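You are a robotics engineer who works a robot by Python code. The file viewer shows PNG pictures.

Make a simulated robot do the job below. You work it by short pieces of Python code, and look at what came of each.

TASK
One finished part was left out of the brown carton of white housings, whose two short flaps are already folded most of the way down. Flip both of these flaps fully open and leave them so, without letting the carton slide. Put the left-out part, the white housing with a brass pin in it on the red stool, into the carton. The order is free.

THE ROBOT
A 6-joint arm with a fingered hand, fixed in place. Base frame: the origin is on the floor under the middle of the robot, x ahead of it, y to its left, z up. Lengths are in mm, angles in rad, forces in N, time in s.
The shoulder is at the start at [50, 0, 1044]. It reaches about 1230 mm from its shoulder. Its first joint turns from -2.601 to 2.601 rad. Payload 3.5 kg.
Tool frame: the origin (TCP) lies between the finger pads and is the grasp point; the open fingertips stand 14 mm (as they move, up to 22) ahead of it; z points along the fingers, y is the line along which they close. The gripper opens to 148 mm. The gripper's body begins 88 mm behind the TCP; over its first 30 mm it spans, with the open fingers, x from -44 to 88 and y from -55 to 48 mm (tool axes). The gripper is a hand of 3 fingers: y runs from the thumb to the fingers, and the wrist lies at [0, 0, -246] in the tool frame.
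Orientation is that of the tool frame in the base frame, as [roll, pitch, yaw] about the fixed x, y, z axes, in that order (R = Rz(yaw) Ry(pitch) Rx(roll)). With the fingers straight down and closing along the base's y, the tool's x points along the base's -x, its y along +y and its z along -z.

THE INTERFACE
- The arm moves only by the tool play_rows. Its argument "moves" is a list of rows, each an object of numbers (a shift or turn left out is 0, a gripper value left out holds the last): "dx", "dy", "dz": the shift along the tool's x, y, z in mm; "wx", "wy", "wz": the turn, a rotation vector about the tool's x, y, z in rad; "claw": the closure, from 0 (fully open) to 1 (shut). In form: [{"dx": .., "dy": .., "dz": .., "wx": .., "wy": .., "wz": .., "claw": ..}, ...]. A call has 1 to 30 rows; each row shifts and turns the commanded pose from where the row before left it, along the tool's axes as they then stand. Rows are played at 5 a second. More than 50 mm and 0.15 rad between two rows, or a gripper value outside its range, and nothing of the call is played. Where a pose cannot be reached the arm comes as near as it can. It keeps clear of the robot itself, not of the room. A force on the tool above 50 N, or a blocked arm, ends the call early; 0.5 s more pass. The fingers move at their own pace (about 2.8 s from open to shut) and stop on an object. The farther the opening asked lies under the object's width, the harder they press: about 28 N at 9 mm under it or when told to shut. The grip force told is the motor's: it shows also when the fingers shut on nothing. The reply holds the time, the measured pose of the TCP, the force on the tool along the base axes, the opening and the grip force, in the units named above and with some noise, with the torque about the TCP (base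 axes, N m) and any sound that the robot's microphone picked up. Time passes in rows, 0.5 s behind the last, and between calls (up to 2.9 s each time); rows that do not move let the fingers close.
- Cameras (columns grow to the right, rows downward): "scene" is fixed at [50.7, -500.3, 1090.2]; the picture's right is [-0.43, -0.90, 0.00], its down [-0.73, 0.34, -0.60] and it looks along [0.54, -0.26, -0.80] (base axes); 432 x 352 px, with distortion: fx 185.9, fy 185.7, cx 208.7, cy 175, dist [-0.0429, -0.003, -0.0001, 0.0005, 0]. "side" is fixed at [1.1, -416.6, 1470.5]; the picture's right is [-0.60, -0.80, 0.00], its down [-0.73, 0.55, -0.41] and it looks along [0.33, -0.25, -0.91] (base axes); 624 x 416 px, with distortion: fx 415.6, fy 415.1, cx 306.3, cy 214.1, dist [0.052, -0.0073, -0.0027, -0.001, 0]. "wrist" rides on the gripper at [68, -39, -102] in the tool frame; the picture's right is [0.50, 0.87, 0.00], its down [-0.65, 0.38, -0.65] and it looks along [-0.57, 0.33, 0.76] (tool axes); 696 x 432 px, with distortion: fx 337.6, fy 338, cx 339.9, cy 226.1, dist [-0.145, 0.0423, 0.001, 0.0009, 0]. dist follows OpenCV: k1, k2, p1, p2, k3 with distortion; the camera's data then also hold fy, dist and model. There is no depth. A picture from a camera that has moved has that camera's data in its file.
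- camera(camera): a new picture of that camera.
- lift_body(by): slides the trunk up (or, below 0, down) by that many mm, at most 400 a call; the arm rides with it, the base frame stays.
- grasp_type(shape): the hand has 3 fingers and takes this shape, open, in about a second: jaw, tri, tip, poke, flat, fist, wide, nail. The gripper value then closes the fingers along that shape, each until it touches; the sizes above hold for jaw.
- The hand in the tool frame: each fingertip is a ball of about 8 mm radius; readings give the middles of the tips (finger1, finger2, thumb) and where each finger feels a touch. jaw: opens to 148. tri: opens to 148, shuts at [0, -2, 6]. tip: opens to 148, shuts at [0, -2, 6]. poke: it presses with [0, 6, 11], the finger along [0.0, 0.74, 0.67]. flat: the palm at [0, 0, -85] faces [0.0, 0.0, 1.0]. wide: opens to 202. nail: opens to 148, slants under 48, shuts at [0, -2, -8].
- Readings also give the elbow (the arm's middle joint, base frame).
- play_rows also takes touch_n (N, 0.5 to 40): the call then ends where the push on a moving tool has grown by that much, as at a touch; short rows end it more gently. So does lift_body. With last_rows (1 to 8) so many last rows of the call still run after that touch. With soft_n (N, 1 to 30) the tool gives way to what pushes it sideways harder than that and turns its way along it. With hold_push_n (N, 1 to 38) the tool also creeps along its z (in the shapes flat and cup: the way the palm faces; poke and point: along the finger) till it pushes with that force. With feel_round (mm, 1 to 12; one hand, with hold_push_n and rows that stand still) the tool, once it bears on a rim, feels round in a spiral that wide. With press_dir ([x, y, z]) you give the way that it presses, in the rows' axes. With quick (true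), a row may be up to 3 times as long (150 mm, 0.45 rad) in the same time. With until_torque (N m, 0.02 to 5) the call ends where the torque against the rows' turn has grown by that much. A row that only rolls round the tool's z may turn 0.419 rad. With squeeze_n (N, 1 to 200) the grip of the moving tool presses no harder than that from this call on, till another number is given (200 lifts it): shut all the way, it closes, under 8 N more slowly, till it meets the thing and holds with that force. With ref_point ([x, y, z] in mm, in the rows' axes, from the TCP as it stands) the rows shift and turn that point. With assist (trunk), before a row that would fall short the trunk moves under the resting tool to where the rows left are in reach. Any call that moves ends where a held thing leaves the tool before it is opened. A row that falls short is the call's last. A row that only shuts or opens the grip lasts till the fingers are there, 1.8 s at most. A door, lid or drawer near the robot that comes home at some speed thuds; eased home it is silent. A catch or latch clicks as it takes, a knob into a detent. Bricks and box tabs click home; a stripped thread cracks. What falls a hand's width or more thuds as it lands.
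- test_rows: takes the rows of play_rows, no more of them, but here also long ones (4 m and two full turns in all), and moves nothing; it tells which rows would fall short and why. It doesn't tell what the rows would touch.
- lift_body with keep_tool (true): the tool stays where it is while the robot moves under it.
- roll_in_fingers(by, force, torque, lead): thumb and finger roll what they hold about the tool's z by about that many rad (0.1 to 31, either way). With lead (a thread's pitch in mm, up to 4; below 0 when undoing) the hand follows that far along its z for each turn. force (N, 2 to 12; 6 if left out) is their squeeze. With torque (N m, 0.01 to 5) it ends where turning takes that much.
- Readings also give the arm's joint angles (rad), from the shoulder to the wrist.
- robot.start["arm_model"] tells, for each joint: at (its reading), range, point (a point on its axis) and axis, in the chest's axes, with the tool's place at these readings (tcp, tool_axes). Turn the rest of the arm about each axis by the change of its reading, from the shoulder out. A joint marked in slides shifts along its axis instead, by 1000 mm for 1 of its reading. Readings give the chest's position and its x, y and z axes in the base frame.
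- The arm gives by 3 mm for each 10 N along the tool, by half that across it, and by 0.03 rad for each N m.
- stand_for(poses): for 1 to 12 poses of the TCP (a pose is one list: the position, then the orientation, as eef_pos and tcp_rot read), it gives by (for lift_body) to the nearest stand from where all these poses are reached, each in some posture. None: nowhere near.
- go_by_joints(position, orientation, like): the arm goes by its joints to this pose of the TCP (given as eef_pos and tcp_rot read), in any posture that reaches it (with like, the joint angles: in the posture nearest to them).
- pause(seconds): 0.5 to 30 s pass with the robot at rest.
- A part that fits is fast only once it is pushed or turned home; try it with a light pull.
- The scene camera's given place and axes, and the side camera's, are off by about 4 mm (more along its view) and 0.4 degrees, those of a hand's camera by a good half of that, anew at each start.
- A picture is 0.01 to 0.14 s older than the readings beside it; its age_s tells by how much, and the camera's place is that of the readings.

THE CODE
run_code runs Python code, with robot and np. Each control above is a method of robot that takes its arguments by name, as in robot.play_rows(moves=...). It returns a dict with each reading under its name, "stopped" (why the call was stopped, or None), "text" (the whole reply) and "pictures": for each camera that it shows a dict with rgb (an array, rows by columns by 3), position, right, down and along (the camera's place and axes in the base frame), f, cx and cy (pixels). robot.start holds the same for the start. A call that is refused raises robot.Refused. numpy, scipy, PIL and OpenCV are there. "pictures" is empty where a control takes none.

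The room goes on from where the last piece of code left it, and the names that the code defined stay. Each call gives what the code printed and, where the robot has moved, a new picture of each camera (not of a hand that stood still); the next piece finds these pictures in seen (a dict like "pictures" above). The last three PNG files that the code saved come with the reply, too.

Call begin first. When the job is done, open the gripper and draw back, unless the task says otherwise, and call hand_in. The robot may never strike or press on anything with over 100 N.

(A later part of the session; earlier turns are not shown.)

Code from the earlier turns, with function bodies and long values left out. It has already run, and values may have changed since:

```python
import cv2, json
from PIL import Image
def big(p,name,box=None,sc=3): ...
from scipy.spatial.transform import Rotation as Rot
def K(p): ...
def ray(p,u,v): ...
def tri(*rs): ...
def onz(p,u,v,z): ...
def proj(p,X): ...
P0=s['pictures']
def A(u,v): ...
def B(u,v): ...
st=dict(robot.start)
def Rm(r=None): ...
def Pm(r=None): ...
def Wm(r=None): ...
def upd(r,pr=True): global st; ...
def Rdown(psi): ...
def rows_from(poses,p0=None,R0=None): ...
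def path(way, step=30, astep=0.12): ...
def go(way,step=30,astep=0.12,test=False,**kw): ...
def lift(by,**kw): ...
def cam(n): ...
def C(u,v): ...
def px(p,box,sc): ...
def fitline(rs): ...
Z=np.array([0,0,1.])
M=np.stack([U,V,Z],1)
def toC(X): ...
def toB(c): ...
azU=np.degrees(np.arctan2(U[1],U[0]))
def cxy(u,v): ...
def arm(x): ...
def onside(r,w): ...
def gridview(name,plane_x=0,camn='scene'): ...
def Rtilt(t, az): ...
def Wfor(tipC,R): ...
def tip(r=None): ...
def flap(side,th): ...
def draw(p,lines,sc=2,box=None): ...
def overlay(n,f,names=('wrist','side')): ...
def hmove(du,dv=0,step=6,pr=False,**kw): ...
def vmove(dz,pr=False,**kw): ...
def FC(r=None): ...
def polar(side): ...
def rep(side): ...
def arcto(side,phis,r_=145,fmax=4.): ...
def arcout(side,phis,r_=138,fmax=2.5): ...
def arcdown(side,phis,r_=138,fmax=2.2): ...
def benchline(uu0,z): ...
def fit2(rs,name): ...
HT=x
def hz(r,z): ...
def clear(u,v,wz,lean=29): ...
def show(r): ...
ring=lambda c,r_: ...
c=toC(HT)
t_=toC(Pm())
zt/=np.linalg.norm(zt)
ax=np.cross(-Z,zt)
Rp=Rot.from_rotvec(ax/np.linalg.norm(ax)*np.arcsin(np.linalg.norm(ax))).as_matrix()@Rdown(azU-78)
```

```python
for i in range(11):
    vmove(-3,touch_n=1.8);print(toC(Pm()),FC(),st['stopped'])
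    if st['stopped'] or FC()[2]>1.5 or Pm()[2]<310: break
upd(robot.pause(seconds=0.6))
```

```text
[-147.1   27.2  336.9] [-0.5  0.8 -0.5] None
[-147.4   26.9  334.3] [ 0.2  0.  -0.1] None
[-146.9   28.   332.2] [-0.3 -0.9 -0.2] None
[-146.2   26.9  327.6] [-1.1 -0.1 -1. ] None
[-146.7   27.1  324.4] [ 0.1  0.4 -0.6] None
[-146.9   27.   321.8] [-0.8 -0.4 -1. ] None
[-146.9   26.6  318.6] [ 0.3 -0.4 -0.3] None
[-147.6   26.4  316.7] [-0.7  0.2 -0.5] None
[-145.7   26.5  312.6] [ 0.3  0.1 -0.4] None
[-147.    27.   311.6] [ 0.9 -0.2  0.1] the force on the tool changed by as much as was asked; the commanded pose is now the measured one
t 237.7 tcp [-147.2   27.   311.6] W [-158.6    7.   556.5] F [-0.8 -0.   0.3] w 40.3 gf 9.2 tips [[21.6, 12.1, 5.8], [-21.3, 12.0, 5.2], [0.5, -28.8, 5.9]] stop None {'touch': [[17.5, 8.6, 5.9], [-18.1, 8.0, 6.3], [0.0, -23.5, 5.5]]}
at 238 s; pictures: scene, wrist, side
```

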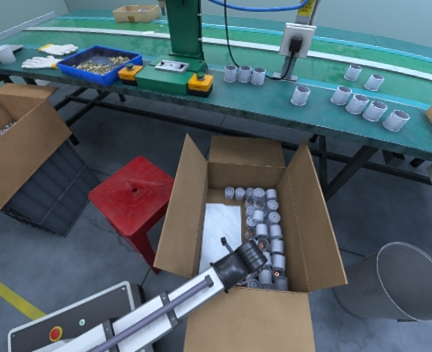

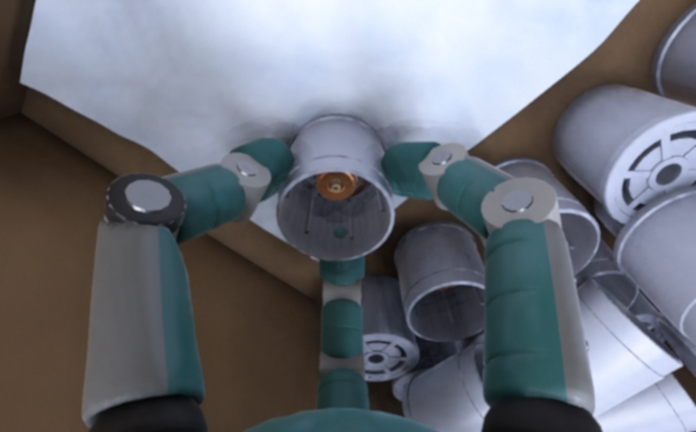

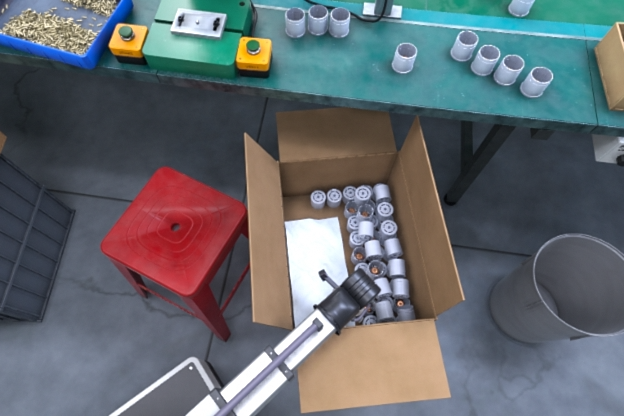

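```python
vmove(-1.5);upd(robot.pause(seconds=0.6))
if FC()[2]<1: vmove(-2);upd(robot.pause(seconds=0.6))
if FC()[2]>1:
    upd(robot.play_rows(moves=[{'claw':0.62},{},{},{}]))
    big(cam('wrist'),'a.png',None,2)
    vmove(45,touch_n=3,pr=True)
```

```text
t 239.3 tcp [-147.4   27.1  310.4] W [-158.9    7.6  555.3] F [0.7 0.6 3.2] w 40.3 gf 9.0 tips [[21.6, 12.1, 5.8], [-20.9, 12.7, 5.6], [0.5, -28.8, 5.9]] stop None {'touch': [[16.6, 9.6, 6.6], [-17.0, 8.2, 6.0], [-0.1, -24.5, 5.3]]}
t 241.1 tcp [-147.4   27.1  310.3] W [-158.8    7.1  555.2] F [-0.4  0.2  0.1] w 56.8 gf 0.0 tips [[31.2, 18.1, 6.3], [-31.0, 17.8, 5.3], [0.0, -36.0, 6.6]] stop None {}
t 244.4 tcp [-148.8   27.9  355.3] W [-160.2    7.9  600.2] F [ 0.6  0.  -0.4] w 56.8 gf 0.1 tips [[31.2, 18.1, 6.3], [-31.0, 17.8, 5.3], [0.0, -36.0, 6.6]] stop None {}
at 244 s; pictures: scene, wrist, side, a.png
```

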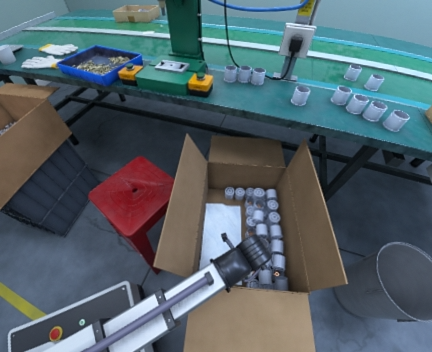

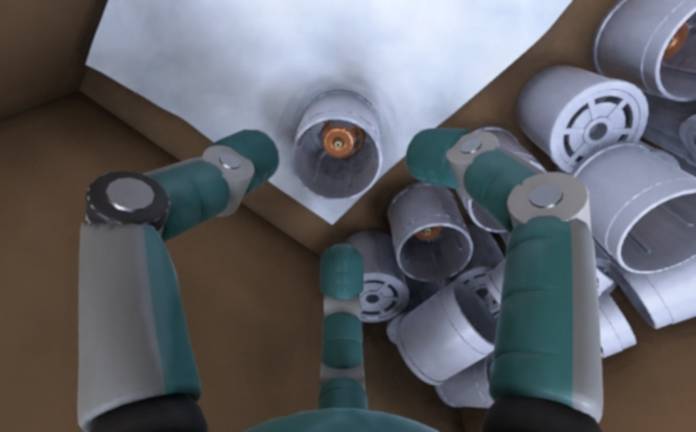

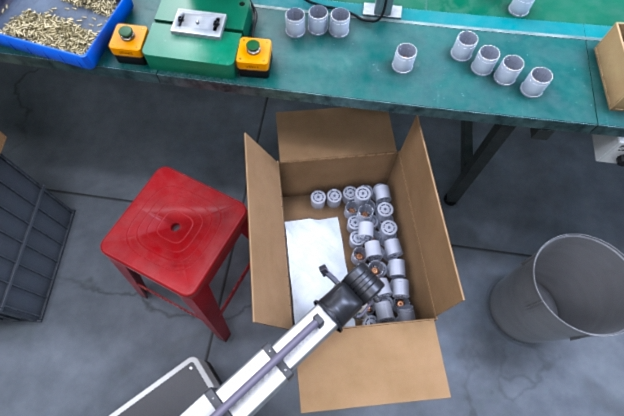

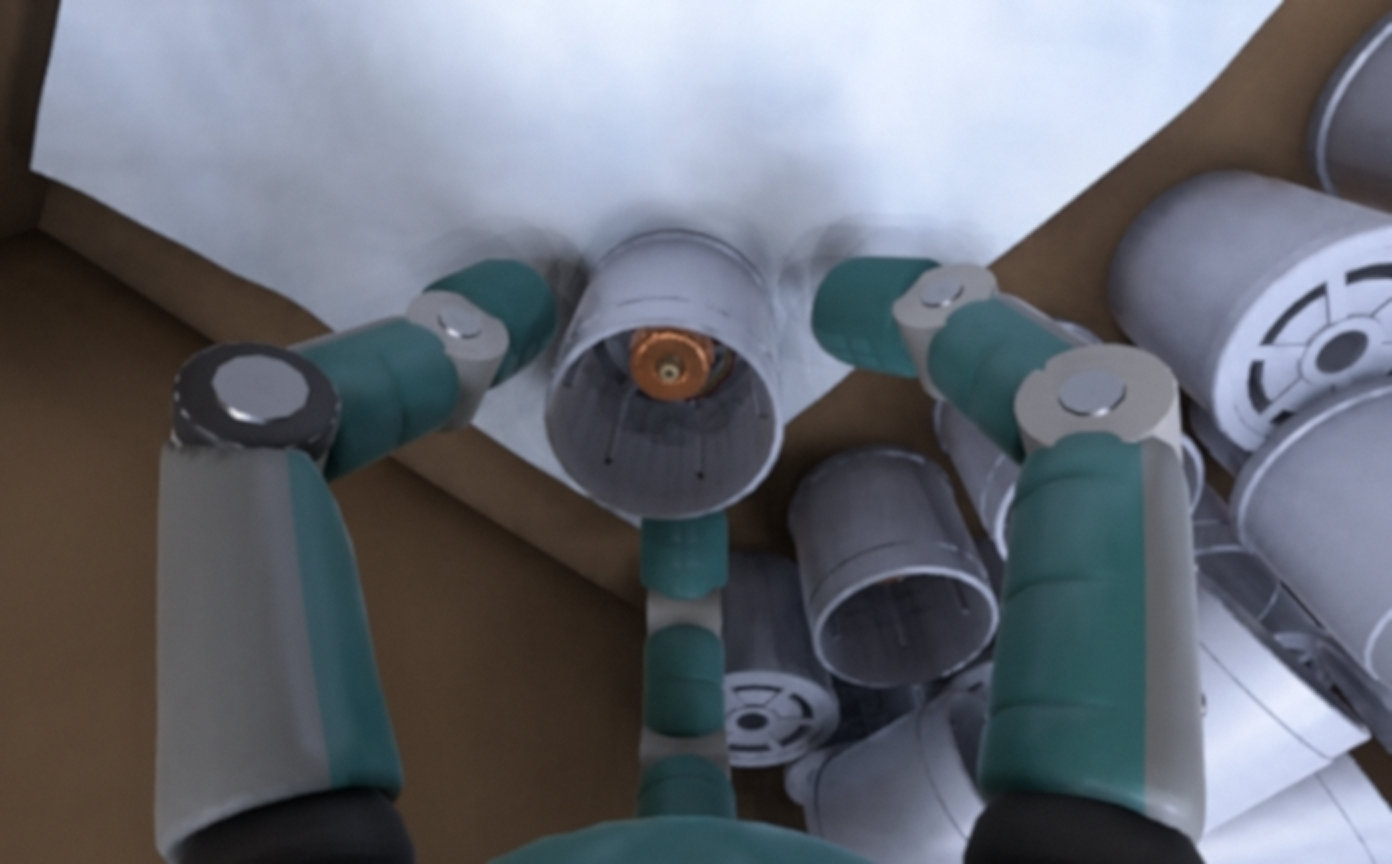

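```python
vmove(960-Wm()[2],pr=True)
go([(cxy(-20,400),Rdown(azU-45))])
upd(robot.play_rows(moves=[{'claw':0.0},{},{}],squeeze_n=200))
vmove(80,pr=True)
overlay(183,181,names=('side',))
p=cam('side');d=np.abs(p['rgb'].astype(int)-P0['side']['rgb'].astype(int)).max(2)
Image.fromarray(cv2.resize(np.clip(d*4,0,255).astype(np.uint8),None,fx=2,fy=2)).save('a.png')
big(cam('wrist'),'b.png',None,2)
```

```text
t 249.0 tcp [-146.2   27.4  715. ] W [-157.7    7.3  959.9] F [ 0.3 -0.4 -0.5] w 56.8 gf 0.0 tips [[31.2, 18.1, 6.3], [-31.0, 17.8, 5.3], [0.0, -36.0, 6.6]] stop None {}
t 252.6 tcp [-19.8 399.7 713.7] W [-19.9 399.9 959.7] F [ 0.3  0.4 -0.2] w 56.8 gf 0.1 tips [[31.2, 18.1, 6.3], [-31.0, 17.8, 5.3], [0.0, -36.0, 6.6]] stop None {}
t 254.9 tcp [-19.8 399.6 713.7] W [-20.3 399.4 959.7] F [-0.4 -0.3 -0.1] w 147.9 gf 0.0 tips [[71.2, 41.2, 5.8], [-71.1, 41.1, 6.3], [0.7, -82.0, 6.1]] stop None {}
t 256.4 tcp [-19.7 399.4 793.7] W [ -20.1  399.1 1039.7] F [-1.1  0.   0.2] w 147.9 gf 0.1 tips [[71.2, 41.2, 5.8], [-71.1, 41.1, 6.3], [0.7, -82.0, 6.1]] stop None {}
at 256 s; pictures: scene, wrist, side, o_side.png, a.png, b.png
```

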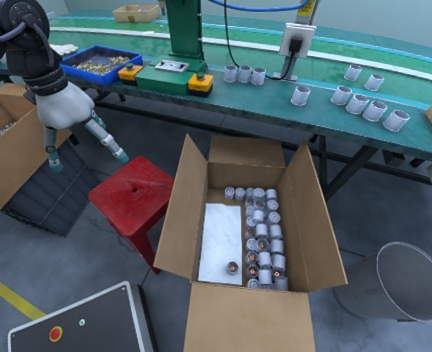

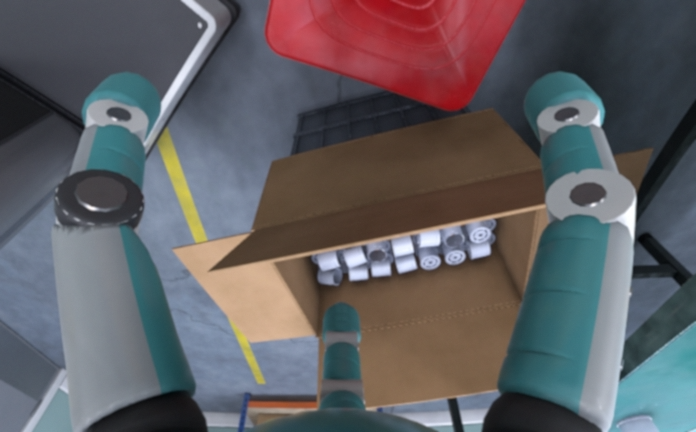

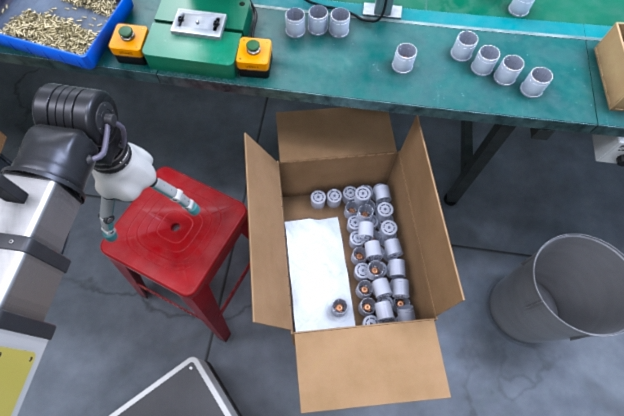

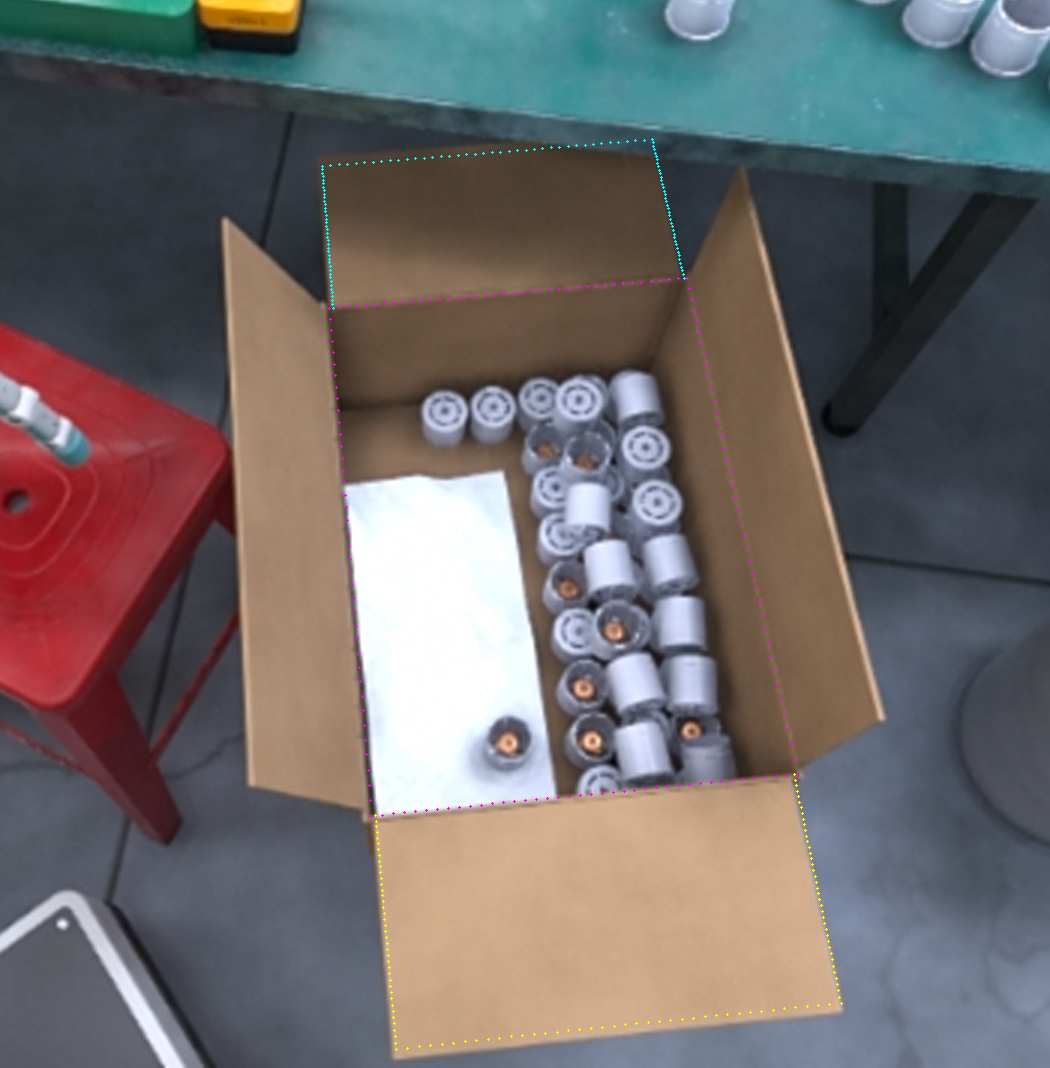

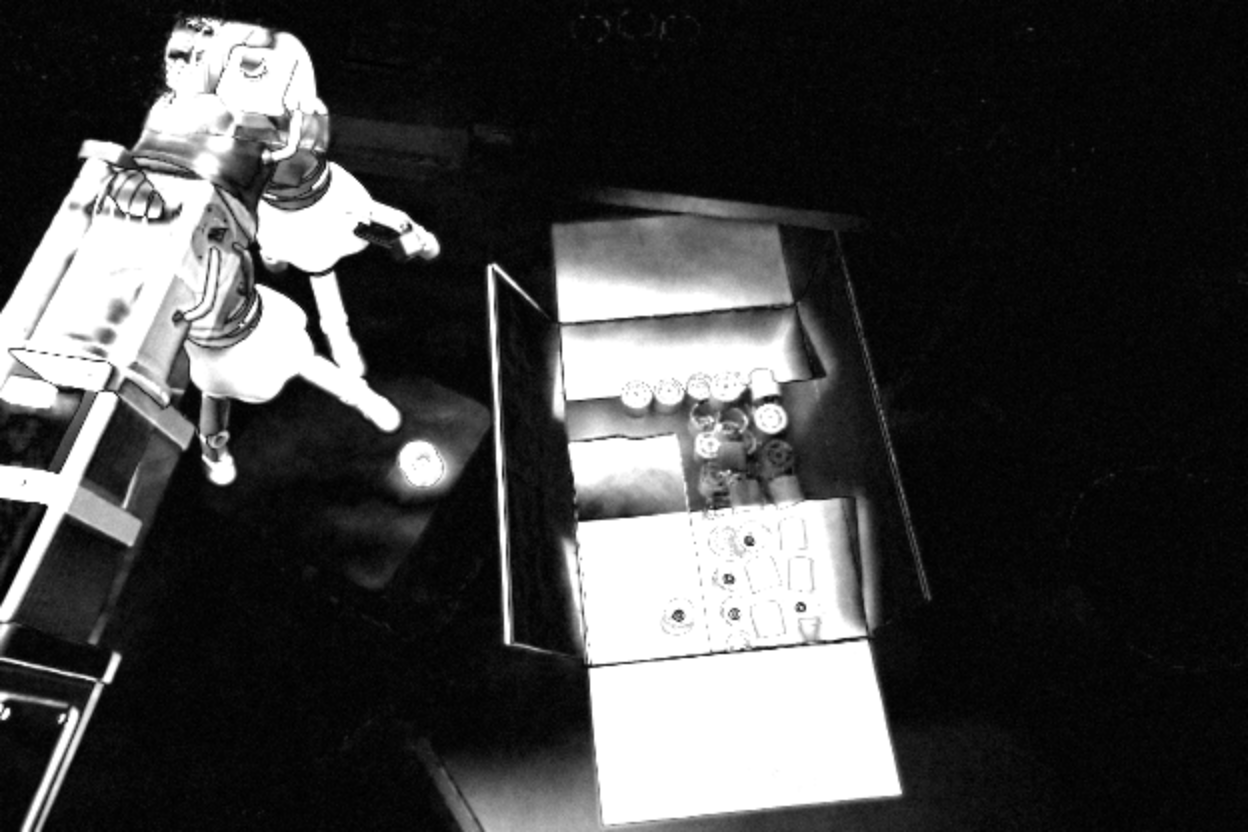

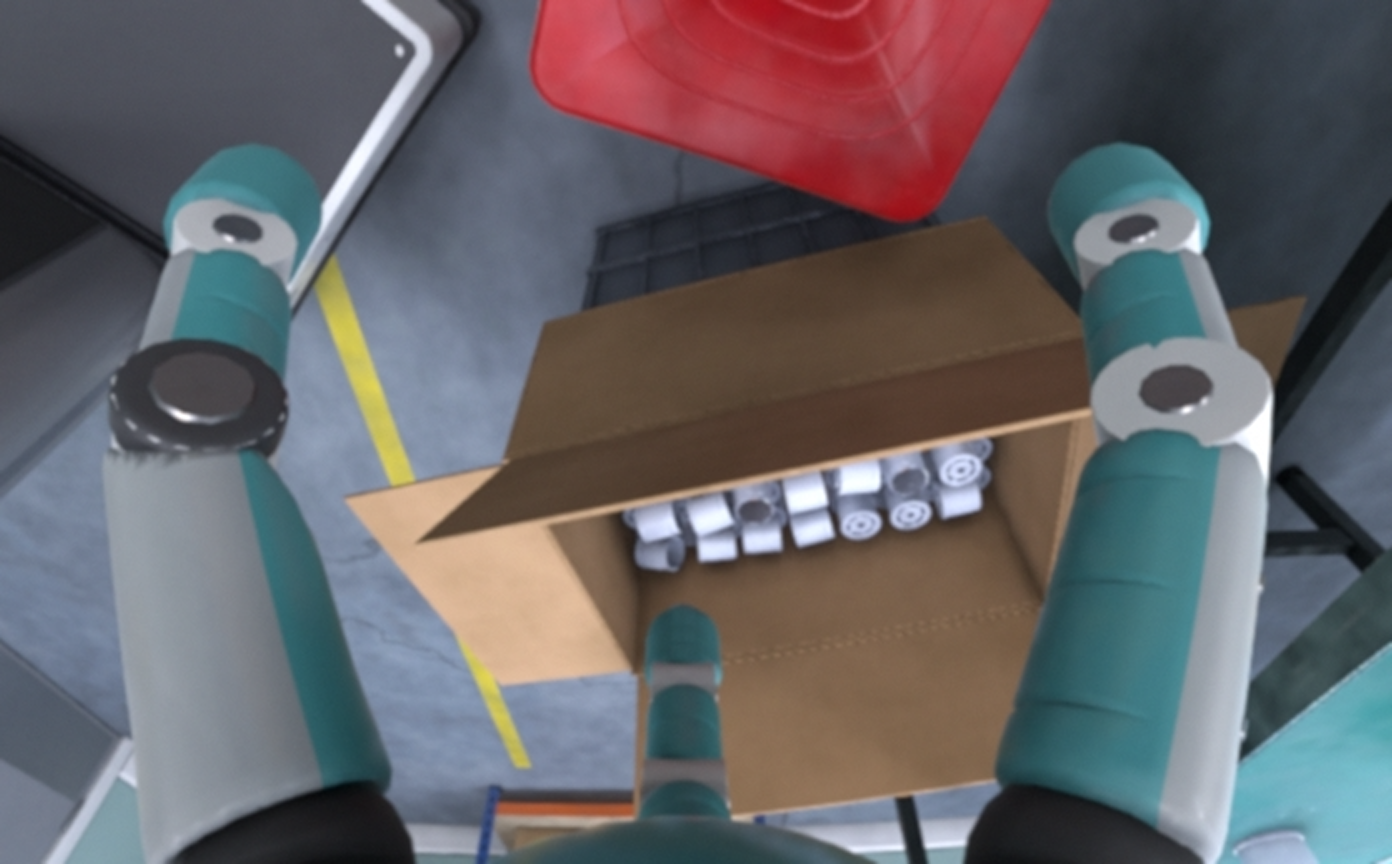

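Request:
hand_in()

```text
Handed in.
```

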